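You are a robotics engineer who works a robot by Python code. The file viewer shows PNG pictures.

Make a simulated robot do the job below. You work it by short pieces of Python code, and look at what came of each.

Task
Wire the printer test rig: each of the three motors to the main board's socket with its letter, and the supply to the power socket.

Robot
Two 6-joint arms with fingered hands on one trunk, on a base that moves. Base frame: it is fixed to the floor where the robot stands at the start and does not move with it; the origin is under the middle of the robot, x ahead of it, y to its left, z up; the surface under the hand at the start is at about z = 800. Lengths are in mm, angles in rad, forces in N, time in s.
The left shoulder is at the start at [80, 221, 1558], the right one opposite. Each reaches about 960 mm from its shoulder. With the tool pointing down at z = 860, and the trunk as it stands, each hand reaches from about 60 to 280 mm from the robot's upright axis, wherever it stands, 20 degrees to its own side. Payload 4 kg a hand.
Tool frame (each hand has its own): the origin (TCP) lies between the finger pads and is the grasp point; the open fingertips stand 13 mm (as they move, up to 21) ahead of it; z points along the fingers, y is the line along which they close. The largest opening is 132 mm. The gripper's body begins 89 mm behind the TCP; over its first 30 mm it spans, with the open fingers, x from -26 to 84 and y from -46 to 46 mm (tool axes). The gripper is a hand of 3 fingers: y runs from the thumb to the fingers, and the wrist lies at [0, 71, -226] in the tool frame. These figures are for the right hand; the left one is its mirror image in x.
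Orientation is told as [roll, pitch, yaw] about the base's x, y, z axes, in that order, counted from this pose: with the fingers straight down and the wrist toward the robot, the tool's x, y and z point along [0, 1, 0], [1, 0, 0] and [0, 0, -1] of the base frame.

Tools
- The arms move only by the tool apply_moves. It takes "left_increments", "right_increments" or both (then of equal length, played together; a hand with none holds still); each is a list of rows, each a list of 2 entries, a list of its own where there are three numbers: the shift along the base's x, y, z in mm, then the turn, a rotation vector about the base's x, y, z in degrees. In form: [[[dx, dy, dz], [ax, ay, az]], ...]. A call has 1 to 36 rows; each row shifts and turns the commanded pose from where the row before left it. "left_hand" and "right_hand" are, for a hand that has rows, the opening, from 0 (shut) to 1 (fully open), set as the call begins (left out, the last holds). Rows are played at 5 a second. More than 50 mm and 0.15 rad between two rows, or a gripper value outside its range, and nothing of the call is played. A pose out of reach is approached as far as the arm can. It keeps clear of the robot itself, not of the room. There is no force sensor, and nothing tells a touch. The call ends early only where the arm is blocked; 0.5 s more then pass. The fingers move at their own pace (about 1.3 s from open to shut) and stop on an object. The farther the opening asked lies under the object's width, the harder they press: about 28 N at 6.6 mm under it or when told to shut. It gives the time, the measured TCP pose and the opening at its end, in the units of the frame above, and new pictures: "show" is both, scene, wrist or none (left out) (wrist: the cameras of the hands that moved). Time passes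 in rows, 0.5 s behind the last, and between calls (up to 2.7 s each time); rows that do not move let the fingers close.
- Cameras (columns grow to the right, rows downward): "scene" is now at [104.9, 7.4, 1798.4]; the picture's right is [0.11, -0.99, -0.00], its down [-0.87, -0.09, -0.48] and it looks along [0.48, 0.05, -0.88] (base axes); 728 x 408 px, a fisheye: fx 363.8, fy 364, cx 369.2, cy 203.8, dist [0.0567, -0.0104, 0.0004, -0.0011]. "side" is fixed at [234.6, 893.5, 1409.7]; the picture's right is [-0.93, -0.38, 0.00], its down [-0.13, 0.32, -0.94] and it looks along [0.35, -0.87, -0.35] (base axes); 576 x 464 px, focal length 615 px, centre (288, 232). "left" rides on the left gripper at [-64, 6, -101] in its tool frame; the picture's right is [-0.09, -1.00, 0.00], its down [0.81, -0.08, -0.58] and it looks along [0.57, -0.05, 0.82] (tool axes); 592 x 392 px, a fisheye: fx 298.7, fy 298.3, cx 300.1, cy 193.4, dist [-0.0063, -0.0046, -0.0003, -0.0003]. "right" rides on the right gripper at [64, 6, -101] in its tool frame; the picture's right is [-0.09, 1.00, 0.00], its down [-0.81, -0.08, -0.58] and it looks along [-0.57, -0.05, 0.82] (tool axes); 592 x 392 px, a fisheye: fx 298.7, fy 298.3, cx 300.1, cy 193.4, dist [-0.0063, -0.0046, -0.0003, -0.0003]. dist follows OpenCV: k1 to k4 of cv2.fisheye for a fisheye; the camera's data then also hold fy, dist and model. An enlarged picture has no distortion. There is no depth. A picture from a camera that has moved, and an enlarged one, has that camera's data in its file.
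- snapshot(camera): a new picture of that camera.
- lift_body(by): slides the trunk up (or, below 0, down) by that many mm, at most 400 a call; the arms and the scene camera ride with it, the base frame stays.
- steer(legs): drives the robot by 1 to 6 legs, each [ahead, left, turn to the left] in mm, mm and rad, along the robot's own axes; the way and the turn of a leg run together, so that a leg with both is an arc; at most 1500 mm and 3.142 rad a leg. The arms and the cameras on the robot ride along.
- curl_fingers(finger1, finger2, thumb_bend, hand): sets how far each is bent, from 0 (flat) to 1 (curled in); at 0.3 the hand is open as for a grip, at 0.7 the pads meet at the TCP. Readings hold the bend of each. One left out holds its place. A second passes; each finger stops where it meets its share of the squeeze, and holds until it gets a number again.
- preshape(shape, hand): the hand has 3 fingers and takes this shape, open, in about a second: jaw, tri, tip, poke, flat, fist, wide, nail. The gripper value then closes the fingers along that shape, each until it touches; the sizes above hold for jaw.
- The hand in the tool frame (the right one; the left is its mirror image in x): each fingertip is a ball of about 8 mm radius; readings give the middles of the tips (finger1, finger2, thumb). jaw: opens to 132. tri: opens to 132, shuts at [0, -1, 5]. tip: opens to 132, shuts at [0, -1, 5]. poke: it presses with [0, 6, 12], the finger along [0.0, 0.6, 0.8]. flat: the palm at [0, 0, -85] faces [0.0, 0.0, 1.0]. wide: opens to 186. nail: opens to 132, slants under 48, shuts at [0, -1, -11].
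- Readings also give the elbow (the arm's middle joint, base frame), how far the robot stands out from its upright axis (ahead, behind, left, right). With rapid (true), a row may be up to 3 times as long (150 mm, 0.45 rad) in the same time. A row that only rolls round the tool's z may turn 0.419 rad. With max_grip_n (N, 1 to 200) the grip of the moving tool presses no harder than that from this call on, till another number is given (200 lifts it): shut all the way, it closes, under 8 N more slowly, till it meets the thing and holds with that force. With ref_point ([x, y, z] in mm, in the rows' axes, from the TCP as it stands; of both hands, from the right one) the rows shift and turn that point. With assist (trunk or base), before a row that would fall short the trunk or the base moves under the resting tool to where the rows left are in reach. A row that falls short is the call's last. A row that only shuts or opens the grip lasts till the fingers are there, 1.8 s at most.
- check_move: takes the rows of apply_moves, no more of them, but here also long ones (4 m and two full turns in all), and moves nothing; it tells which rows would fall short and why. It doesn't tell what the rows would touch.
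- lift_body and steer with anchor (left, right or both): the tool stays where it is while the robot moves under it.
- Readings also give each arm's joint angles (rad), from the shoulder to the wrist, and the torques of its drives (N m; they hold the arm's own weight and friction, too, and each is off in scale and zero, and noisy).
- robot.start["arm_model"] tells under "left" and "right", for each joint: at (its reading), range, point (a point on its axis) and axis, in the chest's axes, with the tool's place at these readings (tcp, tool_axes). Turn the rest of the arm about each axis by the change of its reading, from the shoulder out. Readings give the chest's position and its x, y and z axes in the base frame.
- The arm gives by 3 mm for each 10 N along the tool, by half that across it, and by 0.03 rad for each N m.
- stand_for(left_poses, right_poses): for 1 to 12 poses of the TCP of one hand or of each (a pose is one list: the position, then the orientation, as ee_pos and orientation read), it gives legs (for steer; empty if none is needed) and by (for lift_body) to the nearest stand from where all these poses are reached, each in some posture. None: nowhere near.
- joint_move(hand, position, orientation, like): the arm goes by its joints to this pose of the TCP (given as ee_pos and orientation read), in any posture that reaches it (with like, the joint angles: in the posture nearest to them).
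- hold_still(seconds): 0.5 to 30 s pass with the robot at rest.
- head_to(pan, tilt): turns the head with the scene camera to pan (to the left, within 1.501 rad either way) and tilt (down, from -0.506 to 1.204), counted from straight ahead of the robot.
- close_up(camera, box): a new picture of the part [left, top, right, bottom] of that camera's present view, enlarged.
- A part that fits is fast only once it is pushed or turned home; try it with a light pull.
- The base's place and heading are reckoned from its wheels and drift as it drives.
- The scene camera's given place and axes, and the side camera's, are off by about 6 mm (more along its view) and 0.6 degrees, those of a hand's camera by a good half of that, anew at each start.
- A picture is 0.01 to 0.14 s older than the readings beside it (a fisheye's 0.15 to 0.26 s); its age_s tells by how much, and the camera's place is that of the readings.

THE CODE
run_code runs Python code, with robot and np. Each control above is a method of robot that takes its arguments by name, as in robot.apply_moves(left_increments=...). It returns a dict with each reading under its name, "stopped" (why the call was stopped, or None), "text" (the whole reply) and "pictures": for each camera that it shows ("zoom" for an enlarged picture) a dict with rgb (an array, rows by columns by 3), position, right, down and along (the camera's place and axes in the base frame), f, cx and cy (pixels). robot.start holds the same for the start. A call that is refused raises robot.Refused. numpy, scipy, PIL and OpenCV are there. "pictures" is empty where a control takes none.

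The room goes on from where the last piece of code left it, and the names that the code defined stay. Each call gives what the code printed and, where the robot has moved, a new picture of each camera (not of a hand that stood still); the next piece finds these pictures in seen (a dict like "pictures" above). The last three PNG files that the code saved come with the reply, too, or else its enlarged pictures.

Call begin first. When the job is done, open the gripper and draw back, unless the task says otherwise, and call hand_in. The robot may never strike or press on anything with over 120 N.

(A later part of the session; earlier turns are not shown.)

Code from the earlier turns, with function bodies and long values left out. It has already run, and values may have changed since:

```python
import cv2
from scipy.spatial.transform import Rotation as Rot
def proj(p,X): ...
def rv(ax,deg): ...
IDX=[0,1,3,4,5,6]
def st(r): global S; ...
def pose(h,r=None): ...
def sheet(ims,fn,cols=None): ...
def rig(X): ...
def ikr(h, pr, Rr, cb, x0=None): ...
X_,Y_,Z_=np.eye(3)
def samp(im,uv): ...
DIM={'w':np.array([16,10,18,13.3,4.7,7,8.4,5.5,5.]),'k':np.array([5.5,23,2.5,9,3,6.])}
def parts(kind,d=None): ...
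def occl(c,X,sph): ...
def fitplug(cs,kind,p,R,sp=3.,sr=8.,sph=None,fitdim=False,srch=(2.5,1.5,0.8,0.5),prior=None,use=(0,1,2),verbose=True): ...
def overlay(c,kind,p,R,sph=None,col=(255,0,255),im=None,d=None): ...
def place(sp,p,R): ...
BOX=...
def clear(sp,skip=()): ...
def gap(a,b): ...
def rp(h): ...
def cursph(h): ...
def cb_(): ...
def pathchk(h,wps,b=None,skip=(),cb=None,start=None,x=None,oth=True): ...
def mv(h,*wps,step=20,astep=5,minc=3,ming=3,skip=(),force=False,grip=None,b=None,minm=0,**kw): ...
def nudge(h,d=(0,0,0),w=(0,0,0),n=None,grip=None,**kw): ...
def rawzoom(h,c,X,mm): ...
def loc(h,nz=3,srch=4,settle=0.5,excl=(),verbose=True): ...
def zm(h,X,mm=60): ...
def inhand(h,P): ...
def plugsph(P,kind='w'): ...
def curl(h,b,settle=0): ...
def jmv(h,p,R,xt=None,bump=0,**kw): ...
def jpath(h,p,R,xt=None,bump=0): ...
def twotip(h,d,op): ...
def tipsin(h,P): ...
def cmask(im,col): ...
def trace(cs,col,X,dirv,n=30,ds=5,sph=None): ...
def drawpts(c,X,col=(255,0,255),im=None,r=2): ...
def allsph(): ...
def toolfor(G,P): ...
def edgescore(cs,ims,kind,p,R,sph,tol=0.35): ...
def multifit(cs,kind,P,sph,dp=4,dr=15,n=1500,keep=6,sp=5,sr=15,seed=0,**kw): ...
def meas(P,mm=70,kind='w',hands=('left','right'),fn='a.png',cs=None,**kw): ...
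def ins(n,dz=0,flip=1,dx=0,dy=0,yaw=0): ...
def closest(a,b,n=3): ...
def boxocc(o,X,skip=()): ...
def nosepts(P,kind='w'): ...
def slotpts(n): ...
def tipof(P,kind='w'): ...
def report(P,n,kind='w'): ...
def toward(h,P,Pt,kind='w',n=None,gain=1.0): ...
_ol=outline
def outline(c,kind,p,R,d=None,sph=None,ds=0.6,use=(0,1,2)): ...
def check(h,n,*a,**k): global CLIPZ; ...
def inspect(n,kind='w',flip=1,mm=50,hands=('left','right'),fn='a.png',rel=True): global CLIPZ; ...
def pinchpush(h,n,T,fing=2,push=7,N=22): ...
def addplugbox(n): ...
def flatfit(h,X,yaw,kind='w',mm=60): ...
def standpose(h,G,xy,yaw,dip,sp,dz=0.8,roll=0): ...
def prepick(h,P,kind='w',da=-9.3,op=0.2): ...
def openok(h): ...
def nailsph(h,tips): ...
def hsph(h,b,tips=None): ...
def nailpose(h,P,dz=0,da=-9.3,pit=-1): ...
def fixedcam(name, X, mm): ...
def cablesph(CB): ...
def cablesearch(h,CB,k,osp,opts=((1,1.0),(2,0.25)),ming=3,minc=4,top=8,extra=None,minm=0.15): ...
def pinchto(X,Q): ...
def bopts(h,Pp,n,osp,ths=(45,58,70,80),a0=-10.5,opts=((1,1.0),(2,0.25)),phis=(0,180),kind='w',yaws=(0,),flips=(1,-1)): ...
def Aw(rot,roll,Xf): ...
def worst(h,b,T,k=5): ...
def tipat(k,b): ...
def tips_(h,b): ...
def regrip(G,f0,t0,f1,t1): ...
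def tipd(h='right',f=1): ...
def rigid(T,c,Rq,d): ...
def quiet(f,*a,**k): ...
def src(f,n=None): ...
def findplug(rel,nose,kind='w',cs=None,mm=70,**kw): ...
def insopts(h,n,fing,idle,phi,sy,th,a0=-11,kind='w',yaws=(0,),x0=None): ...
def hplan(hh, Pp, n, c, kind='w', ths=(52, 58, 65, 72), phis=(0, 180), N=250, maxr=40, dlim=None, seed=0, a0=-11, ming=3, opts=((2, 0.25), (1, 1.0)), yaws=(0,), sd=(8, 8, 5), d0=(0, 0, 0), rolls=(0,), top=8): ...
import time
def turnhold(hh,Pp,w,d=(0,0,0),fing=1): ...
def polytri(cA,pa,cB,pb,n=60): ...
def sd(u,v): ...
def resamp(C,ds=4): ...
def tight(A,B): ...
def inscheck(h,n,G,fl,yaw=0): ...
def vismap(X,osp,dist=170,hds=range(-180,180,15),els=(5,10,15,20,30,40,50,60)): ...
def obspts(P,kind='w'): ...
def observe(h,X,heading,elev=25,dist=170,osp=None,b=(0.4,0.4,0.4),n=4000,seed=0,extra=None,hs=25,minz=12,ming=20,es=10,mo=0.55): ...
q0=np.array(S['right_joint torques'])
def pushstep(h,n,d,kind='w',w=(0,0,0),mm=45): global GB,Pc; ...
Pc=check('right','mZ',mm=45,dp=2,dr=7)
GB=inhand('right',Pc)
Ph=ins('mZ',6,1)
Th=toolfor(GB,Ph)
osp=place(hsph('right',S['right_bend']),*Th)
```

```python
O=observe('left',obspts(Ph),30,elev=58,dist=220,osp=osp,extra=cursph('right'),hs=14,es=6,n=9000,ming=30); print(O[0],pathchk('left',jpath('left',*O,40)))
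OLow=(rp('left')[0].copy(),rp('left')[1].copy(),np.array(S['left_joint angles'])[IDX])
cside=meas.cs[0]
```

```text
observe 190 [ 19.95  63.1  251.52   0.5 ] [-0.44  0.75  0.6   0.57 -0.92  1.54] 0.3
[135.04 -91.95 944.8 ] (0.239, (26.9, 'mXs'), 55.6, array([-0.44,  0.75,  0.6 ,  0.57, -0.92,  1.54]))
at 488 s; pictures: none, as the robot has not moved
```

```python
jmv('left',*O,bump=40,minc=15,ming=20); OTop=O
Pc=check('right','mZ',mm=45,dp=2,dr=6); GB=inhand('right',Pc); print(tipsin('right',Pc)); inscheck('right','mZ',GB,1)
```

```text
mv left margin 0.239 clear (26.9, 'mXs') gap 55.6 err [-0.91 -1.66 -1.31] 0.3
multifit [np.float32(0.83), np.float32(0.83), np.float32(0.83), np.float32(0.83), np.float32(0.83), np.float32(0.83)] p [  57.33 -142.11  846.01] w [-0.918, -0.033, -0.394] a [0.396, -0.078, -0.915] spread [0.6  0.11 0.39]
tip-slot [ 8.04 -2.6   7.61] seat gap 13.92 tilt x,y [22.67 -4.48] yaw 2.1
in hand [-1.39 -2.14 -0.27] [ 8.06 -4.97 -2.06]
[[-50.78 -64.63 -27.3 ]
 [  2.32 -11.18  -8.97]
 [ -1.05  10.35  -7.5 ]]
ins mZ [  56.11 -141.15  846.52] z [ 0.44  0.09 -0.89] [(74, (-1.6, 'mZ')), (88, (-1.3, 'mZ')), (90, (-0.1, 'mZ'))] (array([-0.  ,  0.33,  0.99,  0.71, -1.33,  0.73]), np.float64(0.6776922404786883))
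at 494 s; pictures: scene, left, side, a.png
```

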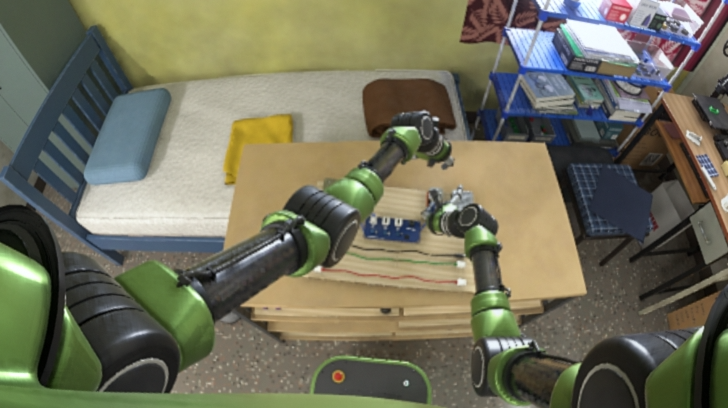

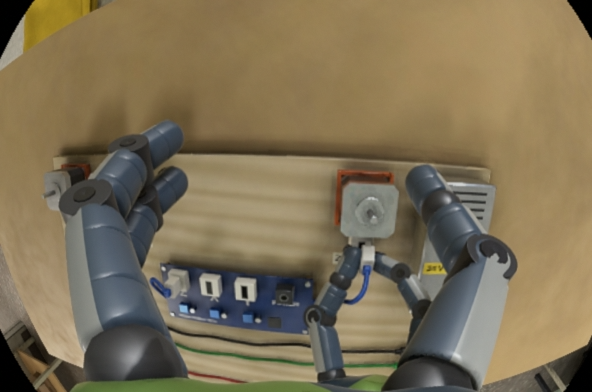

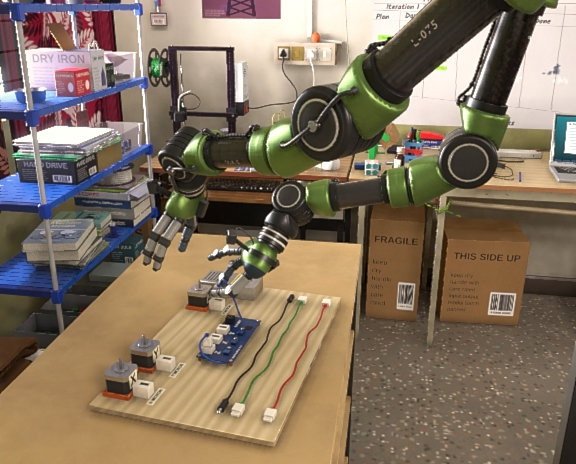

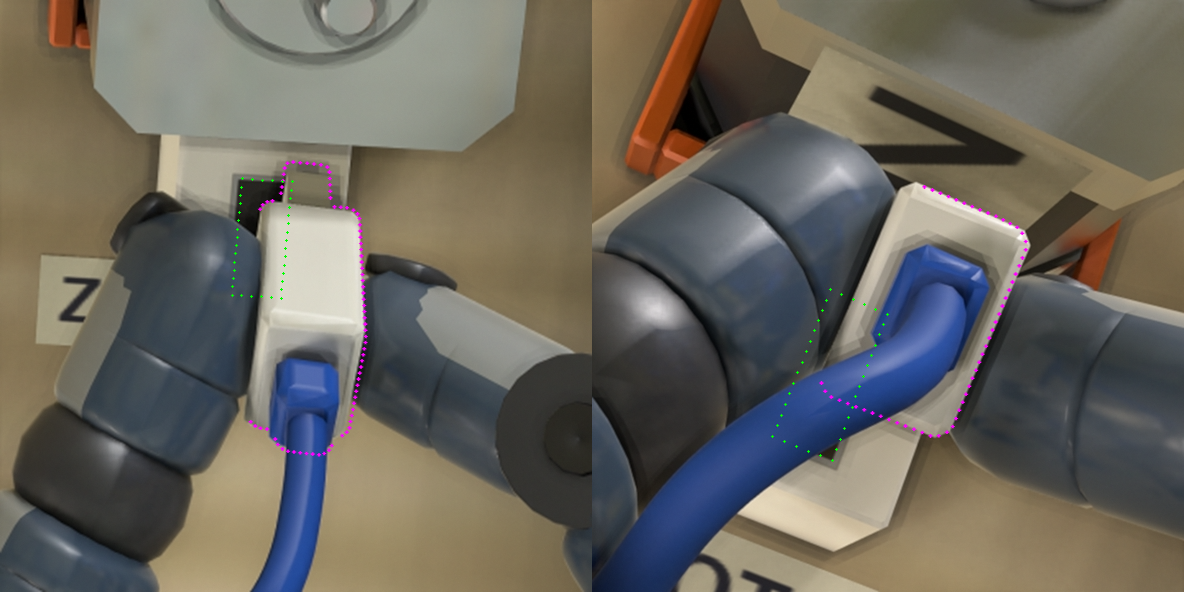

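```python
def pinchc(h,f=1):
    t=np.array(S[h+'_fingertips']); p,R=rp(h); u=R@(t[f]-t[2]); return p+R@(t[f]+t[2])/2,u/np.linalg.norm(u)
C,u=pinchc('right'); print(C,u,rp('right')[1][:,2]); print(BOX['mZm'],BOX['mZs'])
T0=rp('right')
Ral=Rot.align_vectors([[0,-1,0]],[u])[0].as_matrix()
for Cz in [857,859]:
  for ang in [0,-15,-25,-32,-38]:
    T_=rigid(T0,C,rv(Y_,ang)@Ral,np.array([61.5,-140,Cz])-C); sp=place(hsph('right',S['right_bend'],S['right_fingertips']),*T_); c_=[clear(s[None]) for s in sp]; o=np.argsort([x[0] for x in c_])[:2]
    print(Cz,ang,T_[1][:,2],[(int(i),c_[i]) for i in o],clear(sp,skip=('mZm',)),ikr('right',*T_,cb_(),np.array(S['right_joint angles'])[IDX]),round(gap(sp,cursph('left')),1))
```

```text
[  53.57 -141.82  853.43] [-0.15 -0.98  0.12] [ 0.76  0.04 -0.65]
(72.5, 115, np.float64(-161.24435849526526), np.float64(-118.84435849526527), 812, 852) (90, 98, np.float64(-144.04435849526527), np.float64(-136.04435849526527), 852, 876)
857 0 [ 0.74  0.23 -0.63] [(91, (1.9, 'mZm')), (74, (2.9, 'mZm'))] (15.5, 'mZ') (array([ 0.06,  0.18,  1.1 ,  0.89, -1.17,  0.24]), np.float64(0.8047674006841865)) 50.0
857 -15 [ 0.88  0.23 -0.42] [(90, (1.7, 'mZm')), (91, (1.7, 'mZm'))] (16.2, 'mZ') (array([ 0.06,  0.12,  1.06,  1.08, -0.97, -0.12]), np.float64(0.7607368205447875)) 49.5
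857 -25 [ 0.94  0.23 -0.26] [(90, (1.1, 'mZm')), (88, (2.1, 'mZm'))] (15.7, 'mZ') (array([ 0.07,  0.11,  0.95,  1.29, -0.87, -0.45]), np.float64(0.6547492826647652)) 52.3
857 -32 [ 0.96  0.23 -0.14] [(90, (1.2, 'mZm')), (88, (1.7, 'mZm'))] (13.1, 'mZ') (array([ 0.07,  0.14,  0.83,  1.49, -0.84, -0.74]), np.float64(0.5325430169486205)) 55.5
857 -38 [ 0.97  0.23 -0.04] [(88, (1.6, 'mZm')), (90, (1.7, 'mZm'))] (10.9, 'mZ') (array([ 0.07,  0.19,  0.68,  1.68, -0.84, -1.02]), np.float64(0.3760350510439345)) 58.9
859 0 [ 0.74  0.23 -0.63] [(91, (2.5, 'mZm')), (90, (3.3, 'mZm'))] (17.5, 'mZ') (array([ 0.06,  0.18,  1.11,  0.89, -1.17,  0.24]), np.float64(0.8144760475103452)) 48.8
859 -15 [ 0.88  0.23 -0.42] [(90, (2.1, 'mZm')), (88, (3.1, 'mZm'))] (18.2, 'mZ') (array([ 0.06,  0.11,  1.07,  1.08, -0.97, -0.11]), np.float64(0.771599120850764)) 48.7
859 -25 [ 0.94  0.23 -0.26] [(90, (2.2, 'mZm')), (88, (2.6, 'mZm'))] (17.6, 'mZ') (array([ 0.07,  0.11,  0.97,  1.28, -0.87, -0.44]), np.float64(0.6674980143175309)) 51.6
859 -32 [ 0.96  0.23 -0.14] [(88, (2.6, 'mZm')), (90, (2.7, 'mZm'))] (15.0, 'mZ') (array([ 0.07,  0.13,  0.85,  1.48, -0.84, -0.73]), np.float64(0.5479436672667974)) 54.9
859 -38 [ 0.97  0.23 -0.04] [(88, (2.9, 'mZm')), (90, (3.3, 'mZm'))] (12.7, 'mZ') (array([ 0.07,  0.18,  0.7 ,  1.67, -0.84, -1.01]), np.float64(0.3965704995601725)) 58.2
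at 494 s; pictures: none, as the robot has not moved
```

```python
def pivot(h,Ct,w,n=4,minc=0.5,f=1):
    C,u=pinchc(h,f); T0=rp(h); wps=[rigid(T0,C,Rot.from_rotvec(np.array(w)*k/n,degrees=True).as_matrix(),(np.array(Ct)-C)*min(1,k*2/n)) for k in range(1,n+1)]
    return mv(h,*wps,step=8,astep=5,minc=minc)
def guessP(h,Pprev,Cprev,f=1):
    C,u=pinchc(h,f); return (Pprev[0]+C-Cprev,Pprev[1])
C0=pinchc('right')[0]
pivot('right',[60,-141,858],[0,-15,0])
loc('right',verbose=False,excl=('mZ',)); Pc=meas(guessP('right',Pc,C0),mm=50,dp=2,dr=7); GB=inhand('right',Pc); report(Pc,'mZ'); print(pinchc('right'),tipsin('right',Pc))
```

```text
mv right margin 0.867 clear (2.5, 'mZm') gap 54.2 err [-2.54  0.34 -0.31] 0.3
multifit [np.float32(0.85), np.float32(0.85), np.float32(0.84), np.float32(0.83), np.float32(0.83), np.float32(0.83)] p [  60.59 -141.65  847.87] w [-0.971, 0.022, -0.238] a [0.235, -0.089, -0.968] spread [0.03 0.13 0.01]
tip-slot [10.19 -2.22  9.1 ] seat gap 15.78 tilt x,y [13.49 -5.12] yaw -1.3
(array([  59.5 , -141.01,  857.9 ]), array([-0.17, -0.98,  0.07])) [[-41.32 -64.15 -47.94]
 [  0.38 -11.09  -9.76]
 [ -2.86  10.5  -10.06]]
at 498 s; pictures: scene, right, side, a.png
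```

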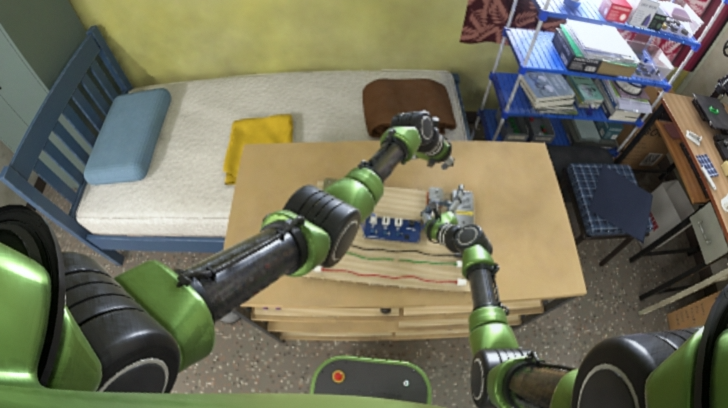

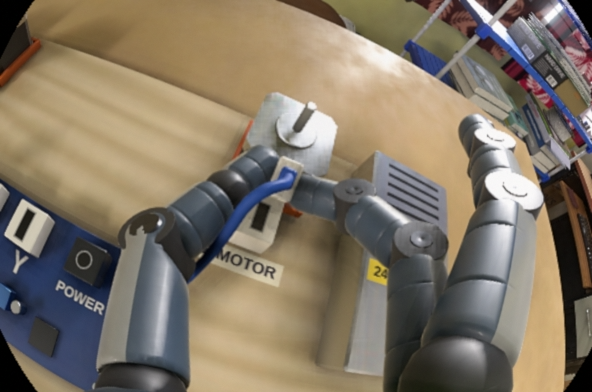

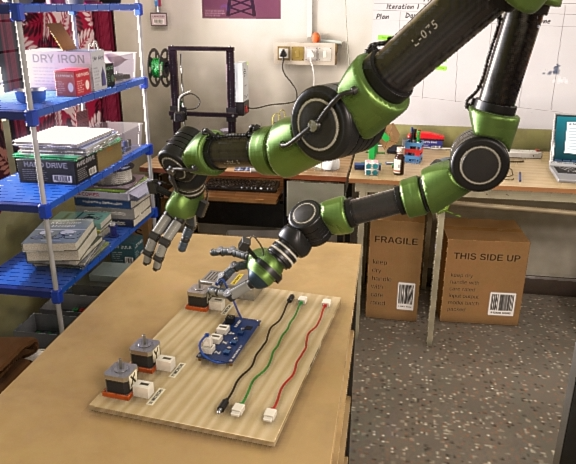

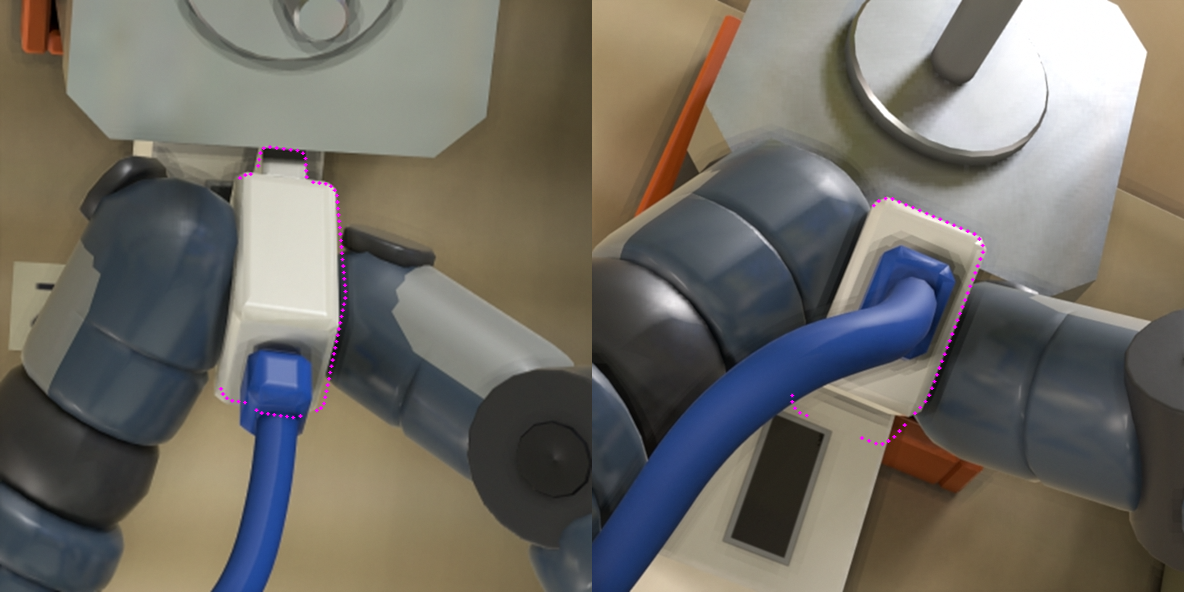

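```python
src(multifit); src(overlay)
names=set()
for f in [multifit,overlay]:
    names|=set(f.__code__.co_names)
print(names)
```

```text
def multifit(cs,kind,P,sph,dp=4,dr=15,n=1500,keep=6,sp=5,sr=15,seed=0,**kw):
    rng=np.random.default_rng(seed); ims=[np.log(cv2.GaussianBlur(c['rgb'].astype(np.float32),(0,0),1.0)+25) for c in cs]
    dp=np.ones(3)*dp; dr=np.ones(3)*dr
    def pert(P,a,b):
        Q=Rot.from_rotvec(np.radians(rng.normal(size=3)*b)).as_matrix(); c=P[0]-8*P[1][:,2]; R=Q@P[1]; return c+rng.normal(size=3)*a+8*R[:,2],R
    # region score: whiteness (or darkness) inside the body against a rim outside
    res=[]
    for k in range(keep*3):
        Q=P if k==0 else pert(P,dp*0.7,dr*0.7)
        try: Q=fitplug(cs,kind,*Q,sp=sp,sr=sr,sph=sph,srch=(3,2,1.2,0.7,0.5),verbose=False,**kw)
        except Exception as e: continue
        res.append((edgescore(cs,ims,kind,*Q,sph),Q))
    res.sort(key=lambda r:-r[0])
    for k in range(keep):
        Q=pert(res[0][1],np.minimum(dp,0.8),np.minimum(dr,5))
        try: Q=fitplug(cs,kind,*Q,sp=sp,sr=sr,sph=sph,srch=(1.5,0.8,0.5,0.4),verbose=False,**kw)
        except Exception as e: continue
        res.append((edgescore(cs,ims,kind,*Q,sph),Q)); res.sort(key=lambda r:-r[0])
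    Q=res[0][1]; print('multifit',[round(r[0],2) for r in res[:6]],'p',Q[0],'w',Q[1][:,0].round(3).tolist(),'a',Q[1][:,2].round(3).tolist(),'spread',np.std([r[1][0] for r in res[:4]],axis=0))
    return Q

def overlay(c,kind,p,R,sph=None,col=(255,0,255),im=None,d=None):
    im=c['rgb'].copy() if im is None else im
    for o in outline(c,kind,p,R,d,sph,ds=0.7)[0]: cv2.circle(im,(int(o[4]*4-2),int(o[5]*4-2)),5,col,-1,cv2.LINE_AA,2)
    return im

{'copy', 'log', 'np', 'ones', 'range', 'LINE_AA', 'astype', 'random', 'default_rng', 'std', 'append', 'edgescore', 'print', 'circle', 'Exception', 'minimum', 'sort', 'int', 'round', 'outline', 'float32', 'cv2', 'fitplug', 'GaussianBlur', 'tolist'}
at 498 s; pictures: none, as the robot has not moved
```

```python
for f in [fitplug,outline,edgescore,occl,samp,cmask,proj,rawzoom,boxocc]: src(f)
for nm in ['parts','plugparts','PD','DIM','PLUG']:
    if nm in globals(): print(nm, globals()[nm] if not callable(globals()[nm]) else src(globals()[nm]))
```

```text
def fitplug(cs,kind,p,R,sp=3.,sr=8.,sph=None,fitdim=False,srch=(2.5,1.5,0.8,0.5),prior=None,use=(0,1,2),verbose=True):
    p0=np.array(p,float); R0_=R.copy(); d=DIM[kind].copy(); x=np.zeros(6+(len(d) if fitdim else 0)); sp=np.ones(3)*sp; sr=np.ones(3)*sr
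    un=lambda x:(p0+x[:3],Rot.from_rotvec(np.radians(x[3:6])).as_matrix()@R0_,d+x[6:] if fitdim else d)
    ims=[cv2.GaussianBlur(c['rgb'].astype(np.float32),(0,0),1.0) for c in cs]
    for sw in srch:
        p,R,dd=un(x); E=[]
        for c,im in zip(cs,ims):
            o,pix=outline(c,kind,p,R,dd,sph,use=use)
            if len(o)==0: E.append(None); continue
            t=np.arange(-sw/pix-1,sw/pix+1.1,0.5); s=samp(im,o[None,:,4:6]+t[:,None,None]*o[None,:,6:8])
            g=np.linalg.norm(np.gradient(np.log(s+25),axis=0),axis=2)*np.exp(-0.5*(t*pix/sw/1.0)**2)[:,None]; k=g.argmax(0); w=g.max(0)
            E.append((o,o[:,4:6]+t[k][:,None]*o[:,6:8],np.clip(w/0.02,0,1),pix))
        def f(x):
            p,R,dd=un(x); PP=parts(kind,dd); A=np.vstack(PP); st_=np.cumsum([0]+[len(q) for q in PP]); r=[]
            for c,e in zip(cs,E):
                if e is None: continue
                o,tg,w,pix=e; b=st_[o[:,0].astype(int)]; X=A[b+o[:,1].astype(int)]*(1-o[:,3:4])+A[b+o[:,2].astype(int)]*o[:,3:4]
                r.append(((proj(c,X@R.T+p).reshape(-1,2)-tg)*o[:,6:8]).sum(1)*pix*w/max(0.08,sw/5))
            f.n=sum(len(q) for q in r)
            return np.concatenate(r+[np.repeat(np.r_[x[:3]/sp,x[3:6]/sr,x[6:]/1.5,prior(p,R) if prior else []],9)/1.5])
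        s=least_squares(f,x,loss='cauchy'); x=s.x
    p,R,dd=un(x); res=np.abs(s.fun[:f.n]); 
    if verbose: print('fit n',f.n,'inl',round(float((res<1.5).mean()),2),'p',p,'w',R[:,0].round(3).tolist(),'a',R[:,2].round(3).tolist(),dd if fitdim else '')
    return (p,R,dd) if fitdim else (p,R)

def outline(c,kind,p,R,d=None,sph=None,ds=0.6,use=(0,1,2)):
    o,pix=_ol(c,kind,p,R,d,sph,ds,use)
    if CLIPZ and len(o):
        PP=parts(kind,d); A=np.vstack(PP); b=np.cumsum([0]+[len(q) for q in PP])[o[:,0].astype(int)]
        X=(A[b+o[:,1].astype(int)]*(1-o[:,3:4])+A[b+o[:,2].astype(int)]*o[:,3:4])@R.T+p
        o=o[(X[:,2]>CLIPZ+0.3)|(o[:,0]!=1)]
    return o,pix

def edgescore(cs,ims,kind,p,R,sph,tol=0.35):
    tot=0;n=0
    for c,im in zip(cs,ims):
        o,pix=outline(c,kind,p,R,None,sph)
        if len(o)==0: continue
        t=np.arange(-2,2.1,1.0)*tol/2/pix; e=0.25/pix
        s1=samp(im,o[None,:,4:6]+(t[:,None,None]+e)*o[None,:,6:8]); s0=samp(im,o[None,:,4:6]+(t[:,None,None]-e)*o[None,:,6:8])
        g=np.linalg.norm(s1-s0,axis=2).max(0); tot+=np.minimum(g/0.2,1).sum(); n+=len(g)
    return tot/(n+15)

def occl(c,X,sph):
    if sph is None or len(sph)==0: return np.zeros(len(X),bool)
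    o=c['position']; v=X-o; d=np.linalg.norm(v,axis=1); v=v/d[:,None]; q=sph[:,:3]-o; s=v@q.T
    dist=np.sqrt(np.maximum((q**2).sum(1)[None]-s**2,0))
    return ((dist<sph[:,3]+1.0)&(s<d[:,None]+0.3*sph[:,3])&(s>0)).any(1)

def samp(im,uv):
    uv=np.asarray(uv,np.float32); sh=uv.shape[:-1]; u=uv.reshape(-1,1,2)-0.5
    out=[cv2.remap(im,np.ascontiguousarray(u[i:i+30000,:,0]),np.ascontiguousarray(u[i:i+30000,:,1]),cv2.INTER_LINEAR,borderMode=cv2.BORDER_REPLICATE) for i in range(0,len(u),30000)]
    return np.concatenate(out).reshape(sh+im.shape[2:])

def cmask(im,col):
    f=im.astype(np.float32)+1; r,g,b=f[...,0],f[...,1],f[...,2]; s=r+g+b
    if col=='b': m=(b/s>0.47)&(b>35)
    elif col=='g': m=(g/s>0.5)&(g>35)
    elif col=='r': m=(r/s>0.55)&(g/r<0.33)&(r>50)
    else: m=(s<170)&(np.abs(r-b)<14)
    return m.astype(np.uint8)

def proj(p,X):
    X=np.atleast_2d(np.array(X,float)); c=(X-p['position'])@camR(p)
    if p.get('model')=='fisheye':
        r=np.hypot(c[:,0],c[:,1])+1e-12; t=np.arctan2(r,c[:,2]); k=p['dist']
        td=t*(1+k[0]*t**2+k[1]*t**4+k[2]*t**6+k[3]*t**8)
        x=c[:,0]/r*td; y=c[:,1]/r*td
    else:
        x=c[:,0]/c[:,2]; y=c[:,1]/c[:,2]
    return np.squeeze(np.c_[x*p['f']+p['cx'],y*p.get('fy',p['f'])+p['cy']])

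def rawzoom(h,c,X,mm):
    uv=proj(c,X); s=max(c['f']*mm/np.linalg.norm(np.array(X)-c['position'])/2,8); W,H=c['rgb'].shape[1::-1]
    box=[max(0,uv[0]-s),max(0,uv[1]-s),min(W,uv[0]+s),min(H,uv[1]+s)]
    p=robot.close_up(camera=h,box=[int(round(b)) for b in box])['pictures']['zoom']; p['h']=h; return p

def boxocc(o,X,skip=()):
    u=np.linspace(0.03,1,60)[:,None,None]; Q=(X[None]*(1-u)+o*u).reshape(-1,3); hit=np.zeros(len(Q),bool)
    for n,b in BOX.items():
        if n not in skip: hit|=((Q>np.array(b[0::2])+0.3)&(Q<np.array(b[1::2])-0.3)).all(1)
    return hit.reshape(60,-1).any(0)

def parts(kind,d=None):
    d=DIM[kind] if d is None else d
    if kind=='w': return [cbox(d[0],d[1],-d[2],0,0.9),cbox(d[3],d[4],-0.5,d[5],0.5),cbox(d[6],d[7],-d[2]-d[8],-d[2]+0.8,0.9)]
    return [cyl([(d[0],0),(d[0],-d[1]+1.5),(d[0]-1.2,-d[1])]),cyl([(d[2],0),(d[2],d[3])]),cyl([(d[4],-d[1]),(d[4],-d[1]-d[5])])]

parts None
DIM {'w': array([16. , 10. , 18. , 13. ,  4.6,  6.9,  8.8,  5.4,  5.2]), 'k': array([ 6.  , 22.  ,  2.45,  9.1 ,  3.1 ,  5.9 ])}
at 498 s; pictures: none, as the robot has not moved
```

```python
from scipy.spatial import ConvexHull
_ol_old=globals().get('_ol_old',_ol)
_EC={}
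def pedges(kind):
    if kind in _EC: return _EC[kind]
    out=[]
    for V in parts(kind):
        V=np.array(V,float); H=ConvexHull(V); E=[]
        for s,(tri_,nb) in enumerate(zip(H.simplices,H.neighbors)):
            for k in range(3):
                if nb[k]<s: continue
                n1,n2=H.equations[s,:3],H.equations[nb[k],:3]
                if n1@n2>0.9999: continue
                i,j=[tri_[q] for q in range(3) if q!=k]; E.append((i,j,*n1,*n2))
        out.append((V,np.array(E),np.unique(H.equations.round(5),axis=0)))
    _EC[kind]=out; return out
def _ol(c,kind,p,R,d,sph,ds,use):
    oc=(c['position']-p)@R; pix=np.linalg.norm(oc)/c['f']; PE=pedges(kind); rows=[]; H,W=c['rgb'].shape[:2]
    for k,(V,E,Q) in enumerate(PE):
        if k not in use: continue
        A=V[E[:,0].astype(int)]; B=V[E[:,1].astype(int)]; v=oc-(A+B)/2; v/=np.linalg.norm(v,axis=1)[:,None]; f1=(E[:,2:5]*v).sum(1); f2=(E[:,5:8]*v).sum(1)
        sil=f1*f2<0; cre=(f1>0.08)&(f2>0.08)&((E[:,2:5]*E[:,5:8]).sum(1)<0.9)&(k==0)
        for e in np.where(sil|cre)[0]:
            dv=B[e]-A[e]; L=np.linalg.norm(dv-v[e]*(dv@v[e])); n=int(L/(ds*(1 if sil[e] else 2.2))+0.5)
            if n<1: continue
            u=(np.arange(n)+0.5)/n; X=A[e]+dv*u[:,None]; ok=np.ones(n,bool)
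            if k==2 and kind=='w':   # the relief's foot lies in the body's back face
                pass
            for j,(_,_,Qj) in enumerate(PE):
                if j==k: continue
                Xq=X.copy()
                if k==2 and j==0: Xq[:,2]=np.minimum(Xq[:,2],-DIM[kind][2 if kind=='w' else 1]-0.05)
                num=-(Xq@Qj[:,:3].T+Qj[:,3]+0.05); den=(oc-Xq)@Qj[:,:3].T
                with np.errstate(divide='ignore',invalid='ignore'): t=num/den
                t0=np.where(den<0,t,0).max(1); t1=np.where(den>0,t,1).min(1); ok&=~(np.maximum(t0,0)<t1)
            if not ok.any(): continue
            Xw=X[ok]@R.T+p; uv=proj(c,Xw).reshape(-1,2); ab=proj(c,np.array([A[e],B[e]])@R.T+p); tg=ab[1]-ab[0]; tg/=np.linalg.norm(tg)+1e-9
            vis=~occl(c,Xw,sph)&(uv[:,0]>4)&(uv[:,1]>4)&(uv[:,0]<W-4)&(uv[:,1]<H-4)
            for uu,q in zip(u[ok][vis],uv[vis]): rows.append((k,E[e,0],E[e,1],uu,q[0],q[1],tg[1],-tg[0]))
    return np.array(rows).reshape(-1,8),pix
_parts_old=globals().get('_parts_old',parts)
def parts(kind,d=None):
    PP=_parts_old(kind,d)
    if kind=='w':
        V=np.array(PP[2],float); top=-(DIM['w'][2]); V[:,2]=np.minimum(V[:,2],top+0.02*(V[:,2]-top)); PP[2]=V
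    return PP
_EC={}
cs=meas.cs; t0=time.time()
P0=(Pc[0]+[2.5,0,0.5],rv(Y_,-14)@Pc[1])
for Pi in [Pc,P0]:
    Q=meas(Pi,cs=cs,dp=2,dr=7); report(Q,'mZ'); print(tipsin('right',Q),time.time()-t0)
```

```text
multifit [np.float32(0.83), np.float32(0.83), np.float32(0.83), np.float32(0.83), np.float32(0.83), np.float32(0.83)] p [  63.29 -141.07  850.08] w [-0.882, -0.029, -0.471] a [0.471, -0.075, -0.879] spread [0. 0. 0.]
tip-slot [14.52 -1.55 11.93] seat gap 17.99 tilt x,y [27.01 -4.29] yaw 1.9
[[-46.75 -65.39 -36.46]
 [  1.68 -11.4   -9.02]
 [ -2.14  10.08  -8.14]] 12.582223653793335
multifit [np.float32(0.84), np.float32(0.83), np.float32(0.83), np.float32(0.83), np.float32(0.83), np.float32(0.83)] p [  63.29 -141.08  850.07] w [-0.882, -0.03, -0.471] a [0.471, -0.075, -0.879] spread [0. 0. 0.]
tip-slot [14.52 -1.55 11.92] seat gap 17.98 tilt x,y [27.01 -4.29] yaw 1.9
[[-46.73 -65.4  -36.46]
 [  1.68 -11.4   -9.03]
 [ -2.15  10.08  -8.14]] 22.676138639450073
at 498 s; pictures: a.png
```

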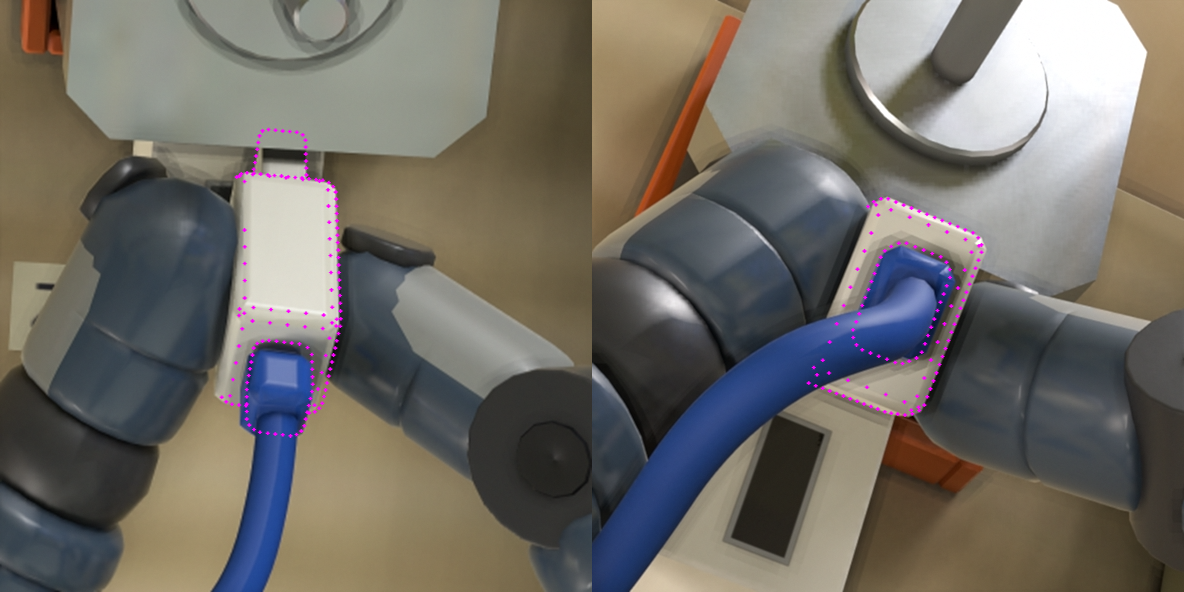

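```python
Pc=Q; C0=pinchc('right')[0]
pivot('right',[62,-141,858.5],[0,-18,0],minc=0)
loc('right',verbose=False,excl=('mZ',)); Pp=guessP('right',Pc,C0); C=pinchc('right')[0]; Pp=rigid(Pp,C,rv(Y_,8),0)
Pc=meas(Pp,mm=50,dp=1.5,dr=6,keep=1); GB=inhand('right',Pc); report(Pc,'mZ'); print(pinchc('right'),tipsin('right',Pc)); inscheck('right','mZ',GB,1); print(np.array(S['right_joint torques'])-q0)
```

```text
mv right margin 0.604 clear (2.1, 'mZm') gap 57.8 err [-3.45 -0.18 -0.88] 0.6
multifit [np.float32(0.82), np.float32(0.82), np.float32(0.81), np.float32(0.77)] p [  62.12 -140.63  849.69] w [-0.895, 0.013, -0.445] a [0.443, -0.065, -0.894] spread [0.38 0.75 0.59]
tip-slot [13.15 -1.03 11.43] seat gap 17.6 tilt x,y [25.4 -3.7] yaw -0.9
(array([  59.6 , -140.89,  857.8 ]), array([-0.18, -0.98,  0.03])) [[-37.13 -63.82 -51.61]
 [  0.44 -11.64  -8.27]
 [ -3.02   9.92  -8.2 ]]
ins mZ [  54.36 -141.42  848.06] z [ 0.83  0.09 -0.56] [(74, (-0.9, 'mZ')), (88, (-0.3, 'mZ')), (90, (0.1, 'mZ'))] (array([-0.01,  0.1 ,  1.12,  0.92, -0.9 ,  0.23]), np.float64(0.8207413340699177))
[ 0.58  2.21 -0.33  0.88  0.13 -0.31 -0.26]
at 506 s; pictures: scene, right, side, a.png
```

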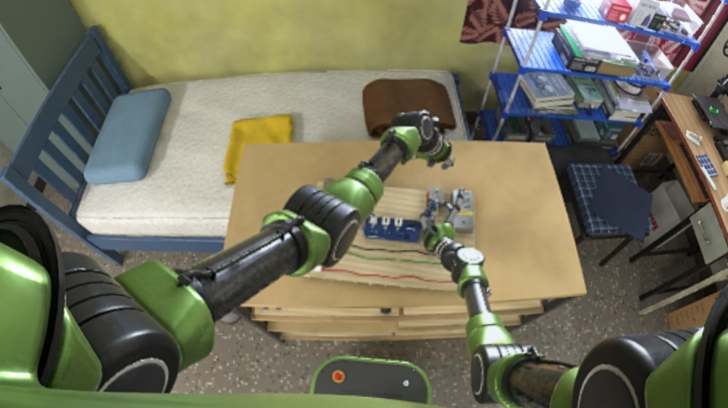

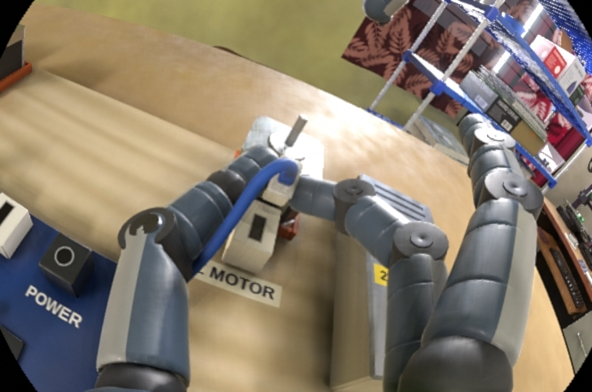

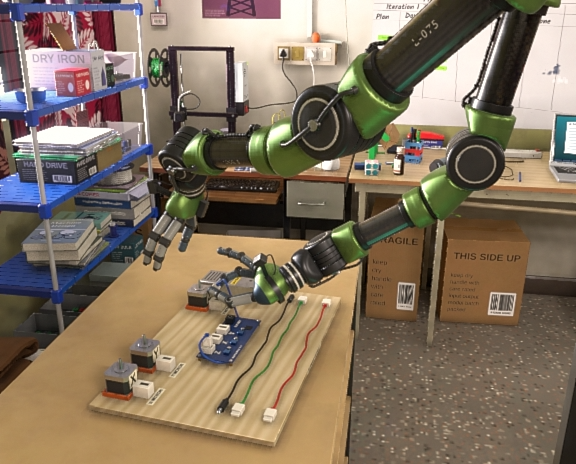

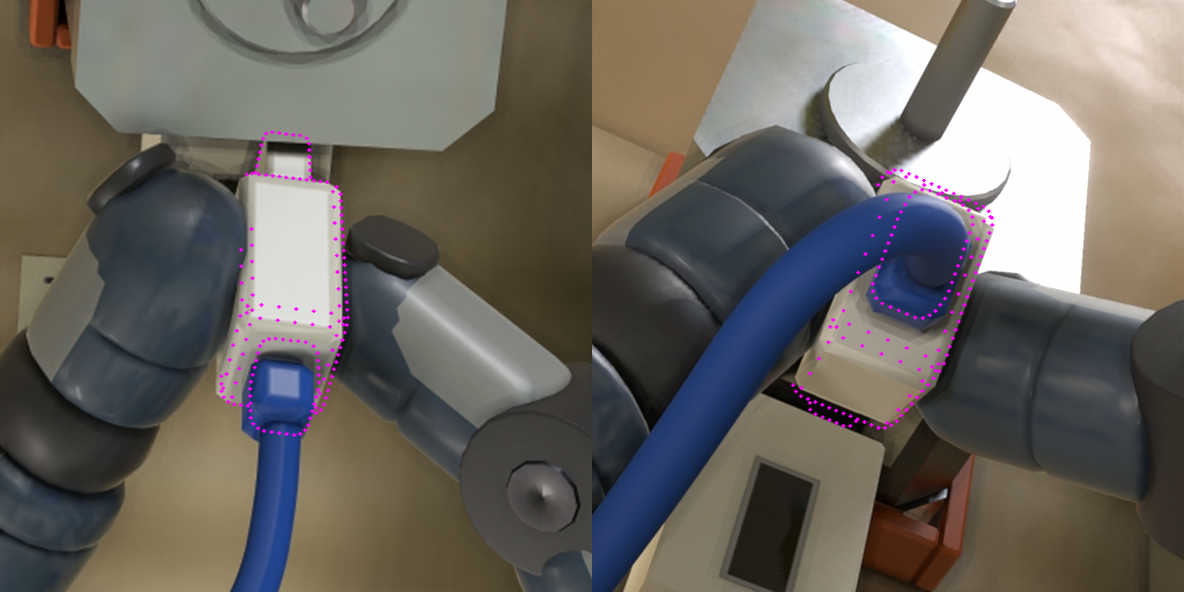

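```python
cs=meas.cs
Q=meas(rigid(Pc,pinchc('right')[0],rv(Y_,-5),[-0.8,0,0]),cs=cs,dp=1.2,dr=5,keep=4); report(Q,'mZ'); print(tipsin('right',Q)); Pc=Q; GB=inhand('right',Pc); inscheck('right','mZ',GB,1)
t0=time.time(); Q2=fitplug(cs,'w',*Q,sp=2,sr=8,sph=allsph(),srch=(1.5,0.8,0.5)); print(time.time()-t0)
```

```text
multifit [np.float32(0.87), np.float32(0.87), np.float32(0.87), np.float32(0.87), np.float32(0.86), np.float32(0.86)] p [  61.57 -140.57  849.92] w [-0.876, 0.017, -0.483] a [0.481, -0.064, -0.874] spread [0.01 0.02 0.01]
tip-slot [12.86 -0.96 11.8 ] seat gap 17.83 tilt x,y [27.56 -3.67] yaw -1.1
[[-40.06 -63.54 -49.58]
 [ -0.36 -11.65  -7.83]
 [ -3.67   9.93  -7.58]]
ins mZ [  55.41 -141.41  847.48] z [ 0.8   0.09 -0.59] [(74, (-1.5, 'mZ')), (88, (-0.9, 'mZ')), (90, (-0.4, 'mZ'))] (array([-0.01,  0.12,  1.12,  0.88, -0.94,  0.28]), np.float64(0.8212669676579771))
fit n 373 inl 0.48 p [  61.57 -140.54  849.92] w [-0.876, 0.019, -0.483] a [0.481, -0.062, -0.875] 
0.2716031074523926
at 506 s; pictures: a.png
```

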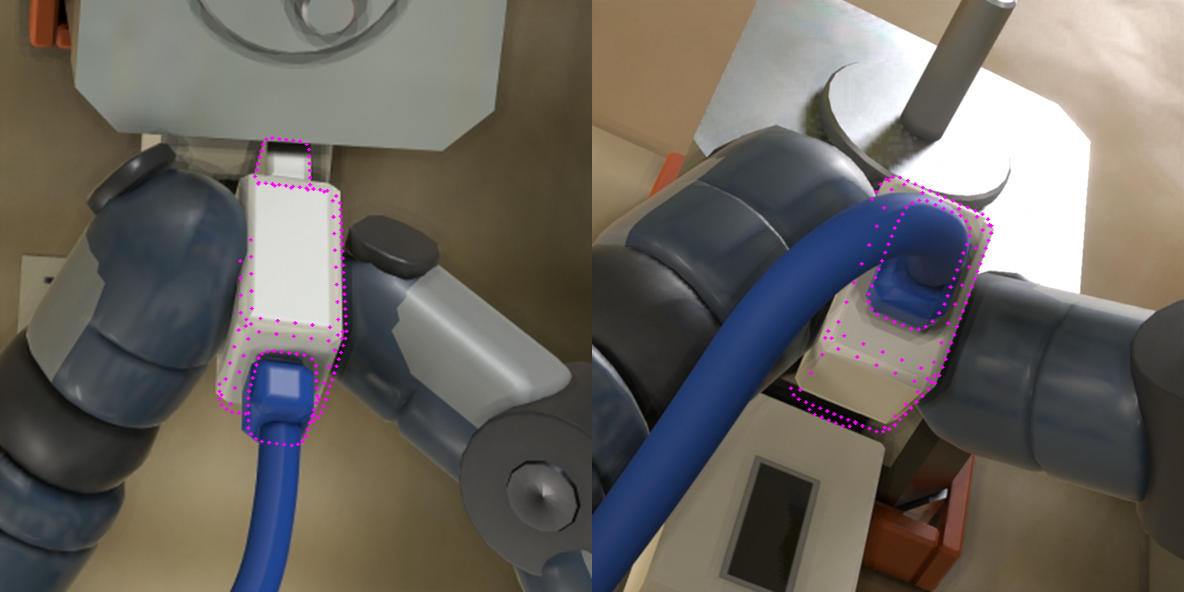

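```python
C0=pinchc('right')[0]
pivot('right',[30,-143,862],[0,3,0],minc=0)
loc('right',verbose=False); Pp=guessP('right',Pc,C0)
Pc=meas(Pp,mm=60,dp=1.5,dr=6,keep=2,fn=None); GB=inhand('right',Pc); report(Pc,'mZ'); print(tipsin('right',Pc))
X=Pc[0]-Pc[1][:,2]*35
cs=[zm('right',X,110),zm('left',X,110),fixedcam('side',X,130)]
CB=trace(cs,'b',Pc[0]-Pc[1][:,2]*23,-Pc[1][:,2],n=16,sph=allsph()); print(np.round(CB,1))
sheet([cv2.resize(drawpts(c,CB),(592,592)) for c in cs],'a.png',3)
```

```text
mv right margin 0.661 clear (10.4, 'mZm') gap 69.9 err [1.13 0.57 0.69] 0.3
multifit [np.float32(0.89), np.float32(0.89), np.float32(0.89), np.float32(0.89), np.float32(0.89), np.float32(0.89)] p [  36.26 -142.32  854.87] w [-0.831, 0.003, -0.556] a [0.555, -0.057, -0.83] spread [0.01 0.01 0.01]
tip-slot [-11.93  -2.67  17.06] seat gap 22.78 tilt x,y [31.8  -3.28] yaw -0.2
[[-44.03 -63.49 -45.56]
 [  0.49 -11.57  -9.03]
 [ -2.92   9.98  -8.18]]
side off [1.84 2.98 0.  ] 15 [0.62 0.42 0.  ]
[[  23.5 -141.   874. ]
 [  19.1 -140.6  876.4]
 [  16.5 -139.9  880.6]
 [  13.  -139.   884. ]
 [   8.2 -137.8  884.6]
 [   5.8 -134.2  887.2]
 [   2.2 -130.8  886.7]
 [  -1.  -128.5  883.6]
 [  -2.9 -128.   879. ]
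 [  -4.6 -127.6  874.3]
 [  -6.6 -126.8  869.8]
 [  -9.  -125.7  865.6]
 [ -11.6 -124.5  861.5]
 [ -13.7 -123.7  857. ]
 [ -14.1 -123.   852.1]]
at 511 s; pictures: scene, right, side, a.png
```

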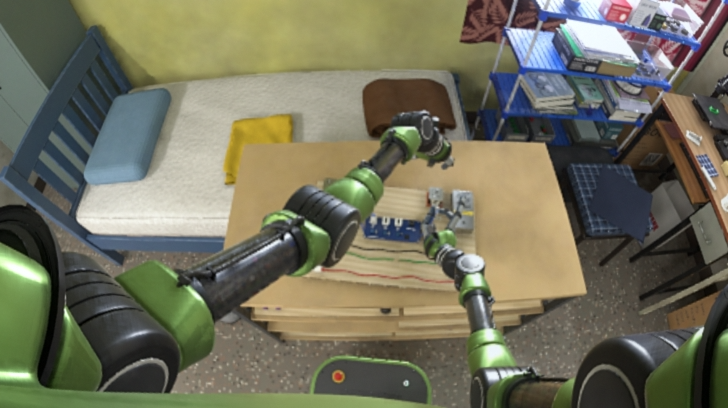

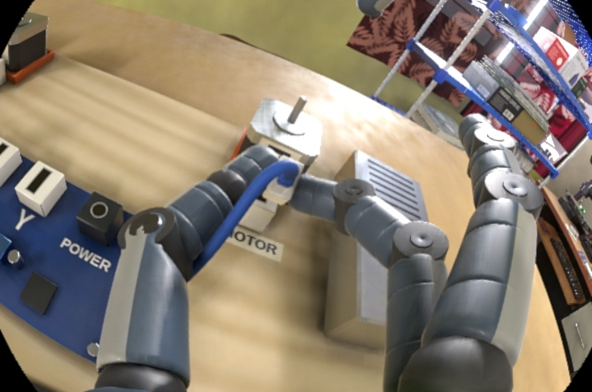

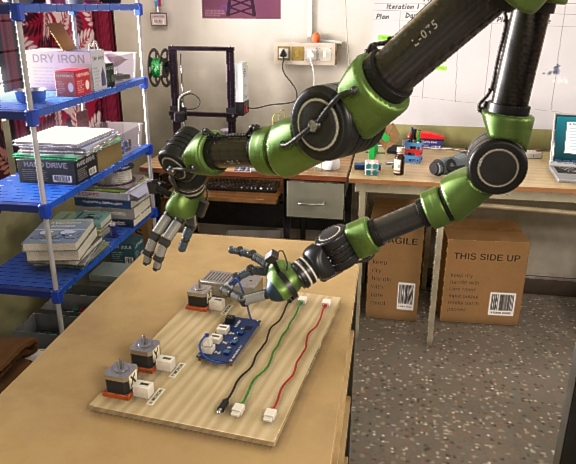

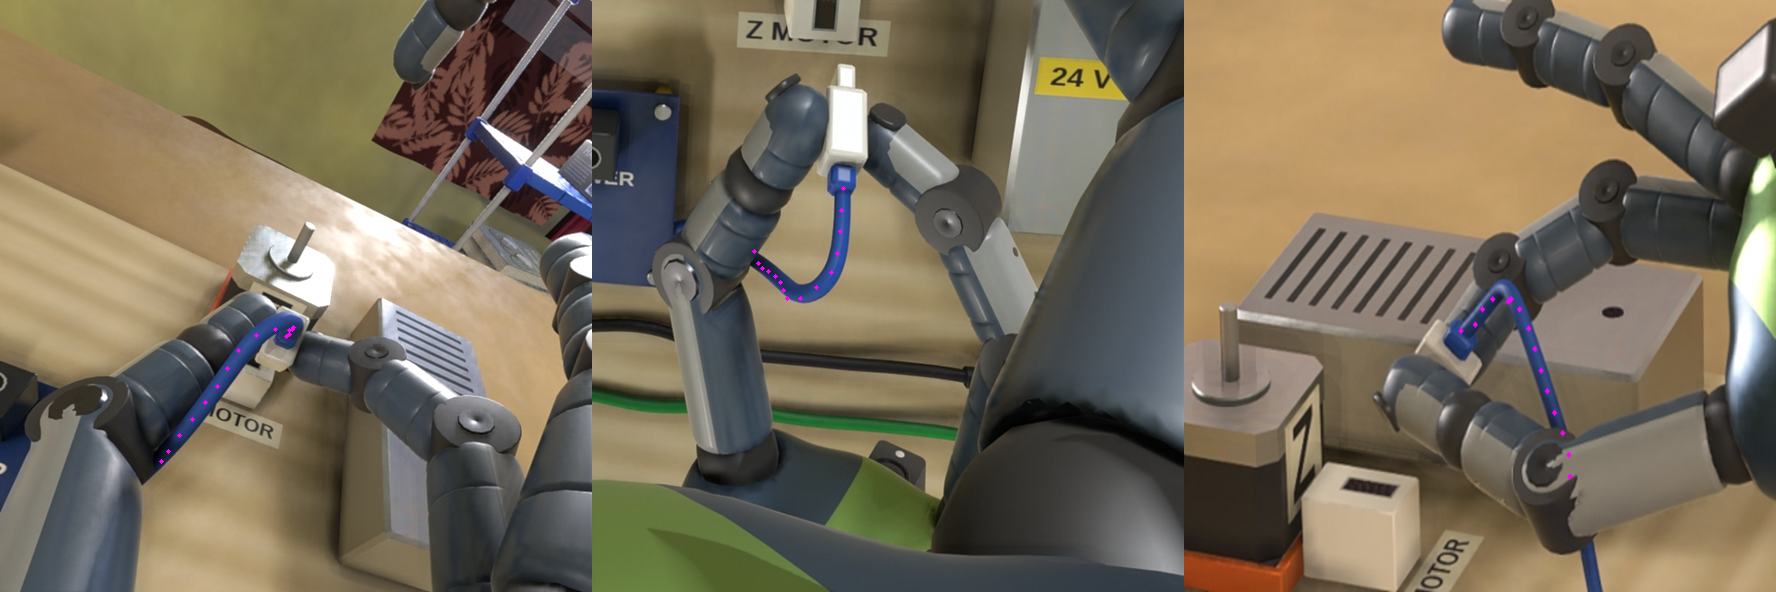

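```python
CBs=CB.copy(); a_=-Pc[1][:,2]
CBs[1]=CB[0]+[-3.3,0.4,3.7]; CBs[2]=CB[0]+[-6.8,1.0,7.3]; CBs[3]=CB[0]+[-10.5,2,10.6]; CBs[4]=CB[0]+[-14.5,3.6,13.3]; CBs[5]=CB[0]+[-18,6.8,14.3]
osp=np.vstack([cursph('right'),plugsph(Pc)])
for k in [3,4,5]:
    print('k',k); oo=cablesearch('left',CBs,k,osp,ming=2,minc=5,top=5); globals()['oo%d'%k]=oo
```

```text
k 3
0.46 1 -15 1 48 2.8 47.7 2.4 0.66 [-0.52  0.43  0.96  0.69 -0.74  2.23] [ 0.04 -0.22 -0.97]
0.32 1 -30 1 48 2.3 47.2 0.2 0.67 [-0.46  0.39  0.97  0.92 -0.65  2.22] [ 0.03 -0.4  -0.92]
0.24 1 -15 1 62 2.7 47.6 2.3 0.28 [-0.48  0.67  0.58  0.76 -0.87  2.2 ] [-0.2  -0.18 -0.96]
0.2 1 -30 1 62 2.9 48.8 1.0 0.33 [-0.41  0.6   0.63  1.01 -0.83  2.17] [-0.21 -0.39 -0.89]
k 4
0.66 1 -15 1 62 5.0 49.9 3.9 0.54 [-0.46  0.51  0.84  0.9  -0.96  1.85] [-0.03 -0.25 -0.97]
0.63 1 -15 1 48 4.8 49.0 3.8 0.74 [-0.47  0.33  1.04  1.03 -0.79  1.68] [ 0.18 -0.35 -0.92]
0.38 1 -30 1 48 3.5 43.8 2.1 0.66 [-0.4   0.34  0.96  1.32 -0.79  1.62] [ 0.11 -0.51 -0.85]
0.34 1 -30 1 62 3.8 46.6 2.1 0.41 [-0.38  0.53  0.71  1.19 -0.97  1.76] [-0.12 -0.45 -0.89]
0.09 2 -15 1 48 2.1 25.2 8.8 0.24 [-0.46  0.69  0.54  0.74 -1.44  0.64] [ 0.18 -0.35 -0.92]
k 5
0.66 1 -15 1 76 5.7 49.3 7.0 0.55 [-0.4   0.46  0.85  1.12 -1.11  1.4 ] [ 0.04 -0.39 -0.92]
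0.63 1 -15 1 62 5.8 44.9 6.8 0.64 [-0.38  0.33  0.94  1.35 -1.01  1.14] [ 0.22 -0.53 -0.82]
0.41 1 -15 1 90 5.6 50.9 7.4 0.22 [-0.42  0.69  0.52  0.98 -1.17  1.51] [-0.14 -0.23 -0.96]
0.18 1 -15 -1 48 4.0 42.8 5.7 0.83 [-0.54  0.3   1.13 -0.18 -1.09 -0.87] [ 0.38 -0.63 -0.67]
0.14 1 -15 -1 62 3.7 47.9 5.7 0.67 [-0.55  0.45  0.97 -0.21 -1.3  -0.96] [ 0.22 -0.53 -0.82]
at 511 s; pictures: none, as the robot has not moved
```

```python
e=oo4[1]; TL=e[-1]
p,R=rp('left'); mv('left',(p+[-20,0,15],R))
twotip('left',4.2,5)
pre=(TL[0]-TL[1][:,2]*32,TL[1]); xt,_=ikr('left',*pre,cb_(),e[-3])
jmv('left',*pre,xt,bump=20,ming=8)
loc('left'); loc('right',settle=0,verbose=False)
Pc=meas(Pc,mm=60,dp=1.5,dr=6,keep=2,fn=None); report(Pc,'mZ'); print(tipsin('right',Pc))
X=Pc[0]-Pc[1][:,2]*35
cs=[zm('right',X,50),zm('left',X,70),fixedcam('side',X,110)]
CB=trace(cs,'b',Pc[0]-Pc[1][:,2]*23,-Pc[1][:,2],n=12,sph=allsph()); print(np.round(CB,1))
sheet([cv2.resize(drawpts(c,CB),(592,592)) for c in cs],'a.png',3)
```

```text
mv left margin 0.451 clear (62.0, 'mZs') gap 73.6 err [ 0.39  0.82 -0.36] 0.1
curl left [0.4, 0.64, 0.4] [[-12.0, 56.4, 5.2], [11.1, 19.3, 1.8], [-0.6, -58.6, 3.8]]
curl left [0.6, 1.0, 0.67] [[-11.8, 24.0, 6.9], [11.7, -21.6, -43.8], [-0.7, -14.7, 3.8]]
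[[-12.4, 12.3, 5.0], [11.7, -21.6, -43.8], [-0.1, -14.3, 4.0]]
mv left margin 0.621 clear (71.8, 'mZs') gap 12.7 err [ 1.64 -3.38 -1.19] 0.3
loc left [  -3.37 -130.81  921.03] off [ 0.17 -1.08  0.71] sd [0.06 0.06 0.19] vs read [-0.43 -0.52  1.44] n 12 res 0.36
multifit [np.float32(0.88), np.float32(0.88), np.float32(0.88), np.float32(0.88), np.float32(0.88), np.float32(0.88)] p [  36.45 -141.98  855.14] w [-0.818, 0.015, -0.576] a [0.573, -0.077, -0.816] spread [0.01 0.01 0.01]
tip-slot [-11.62  -2.46  17.42] seat gap 23.05 tilt x,y [32.83 -4.41] yaw -1.1
[[-45.83 -63.31 -43.26]
 [  0.27 -11.36  -8.78]
 [ -2.79  10.25  -8.3 ]]
side off [1.84 2.97 0.  ] 15 [0.61 0.42 0.  ]
[[  23.3 -140.2  873.9]
 [  19.1 -139.6  876.6]
 [  16.3 -138.9  880.7]
 [  13.1 -137.7  884.3]
 [   9.9 -137.1  888.1]
 [   6.1 -134.2  889.6]
 [   2.4 -131.1  888.3]
 [  -0.2 -128.8  884.6]
 [  -1.8 -128.3  879.9]
 [  -3.9 -127.3  875.5]
 [  -6.  -126.4  871.1]
 [  -8.5 -125.1  866.9]]
at 522 s; pictures: scene, left, side, a.png
```

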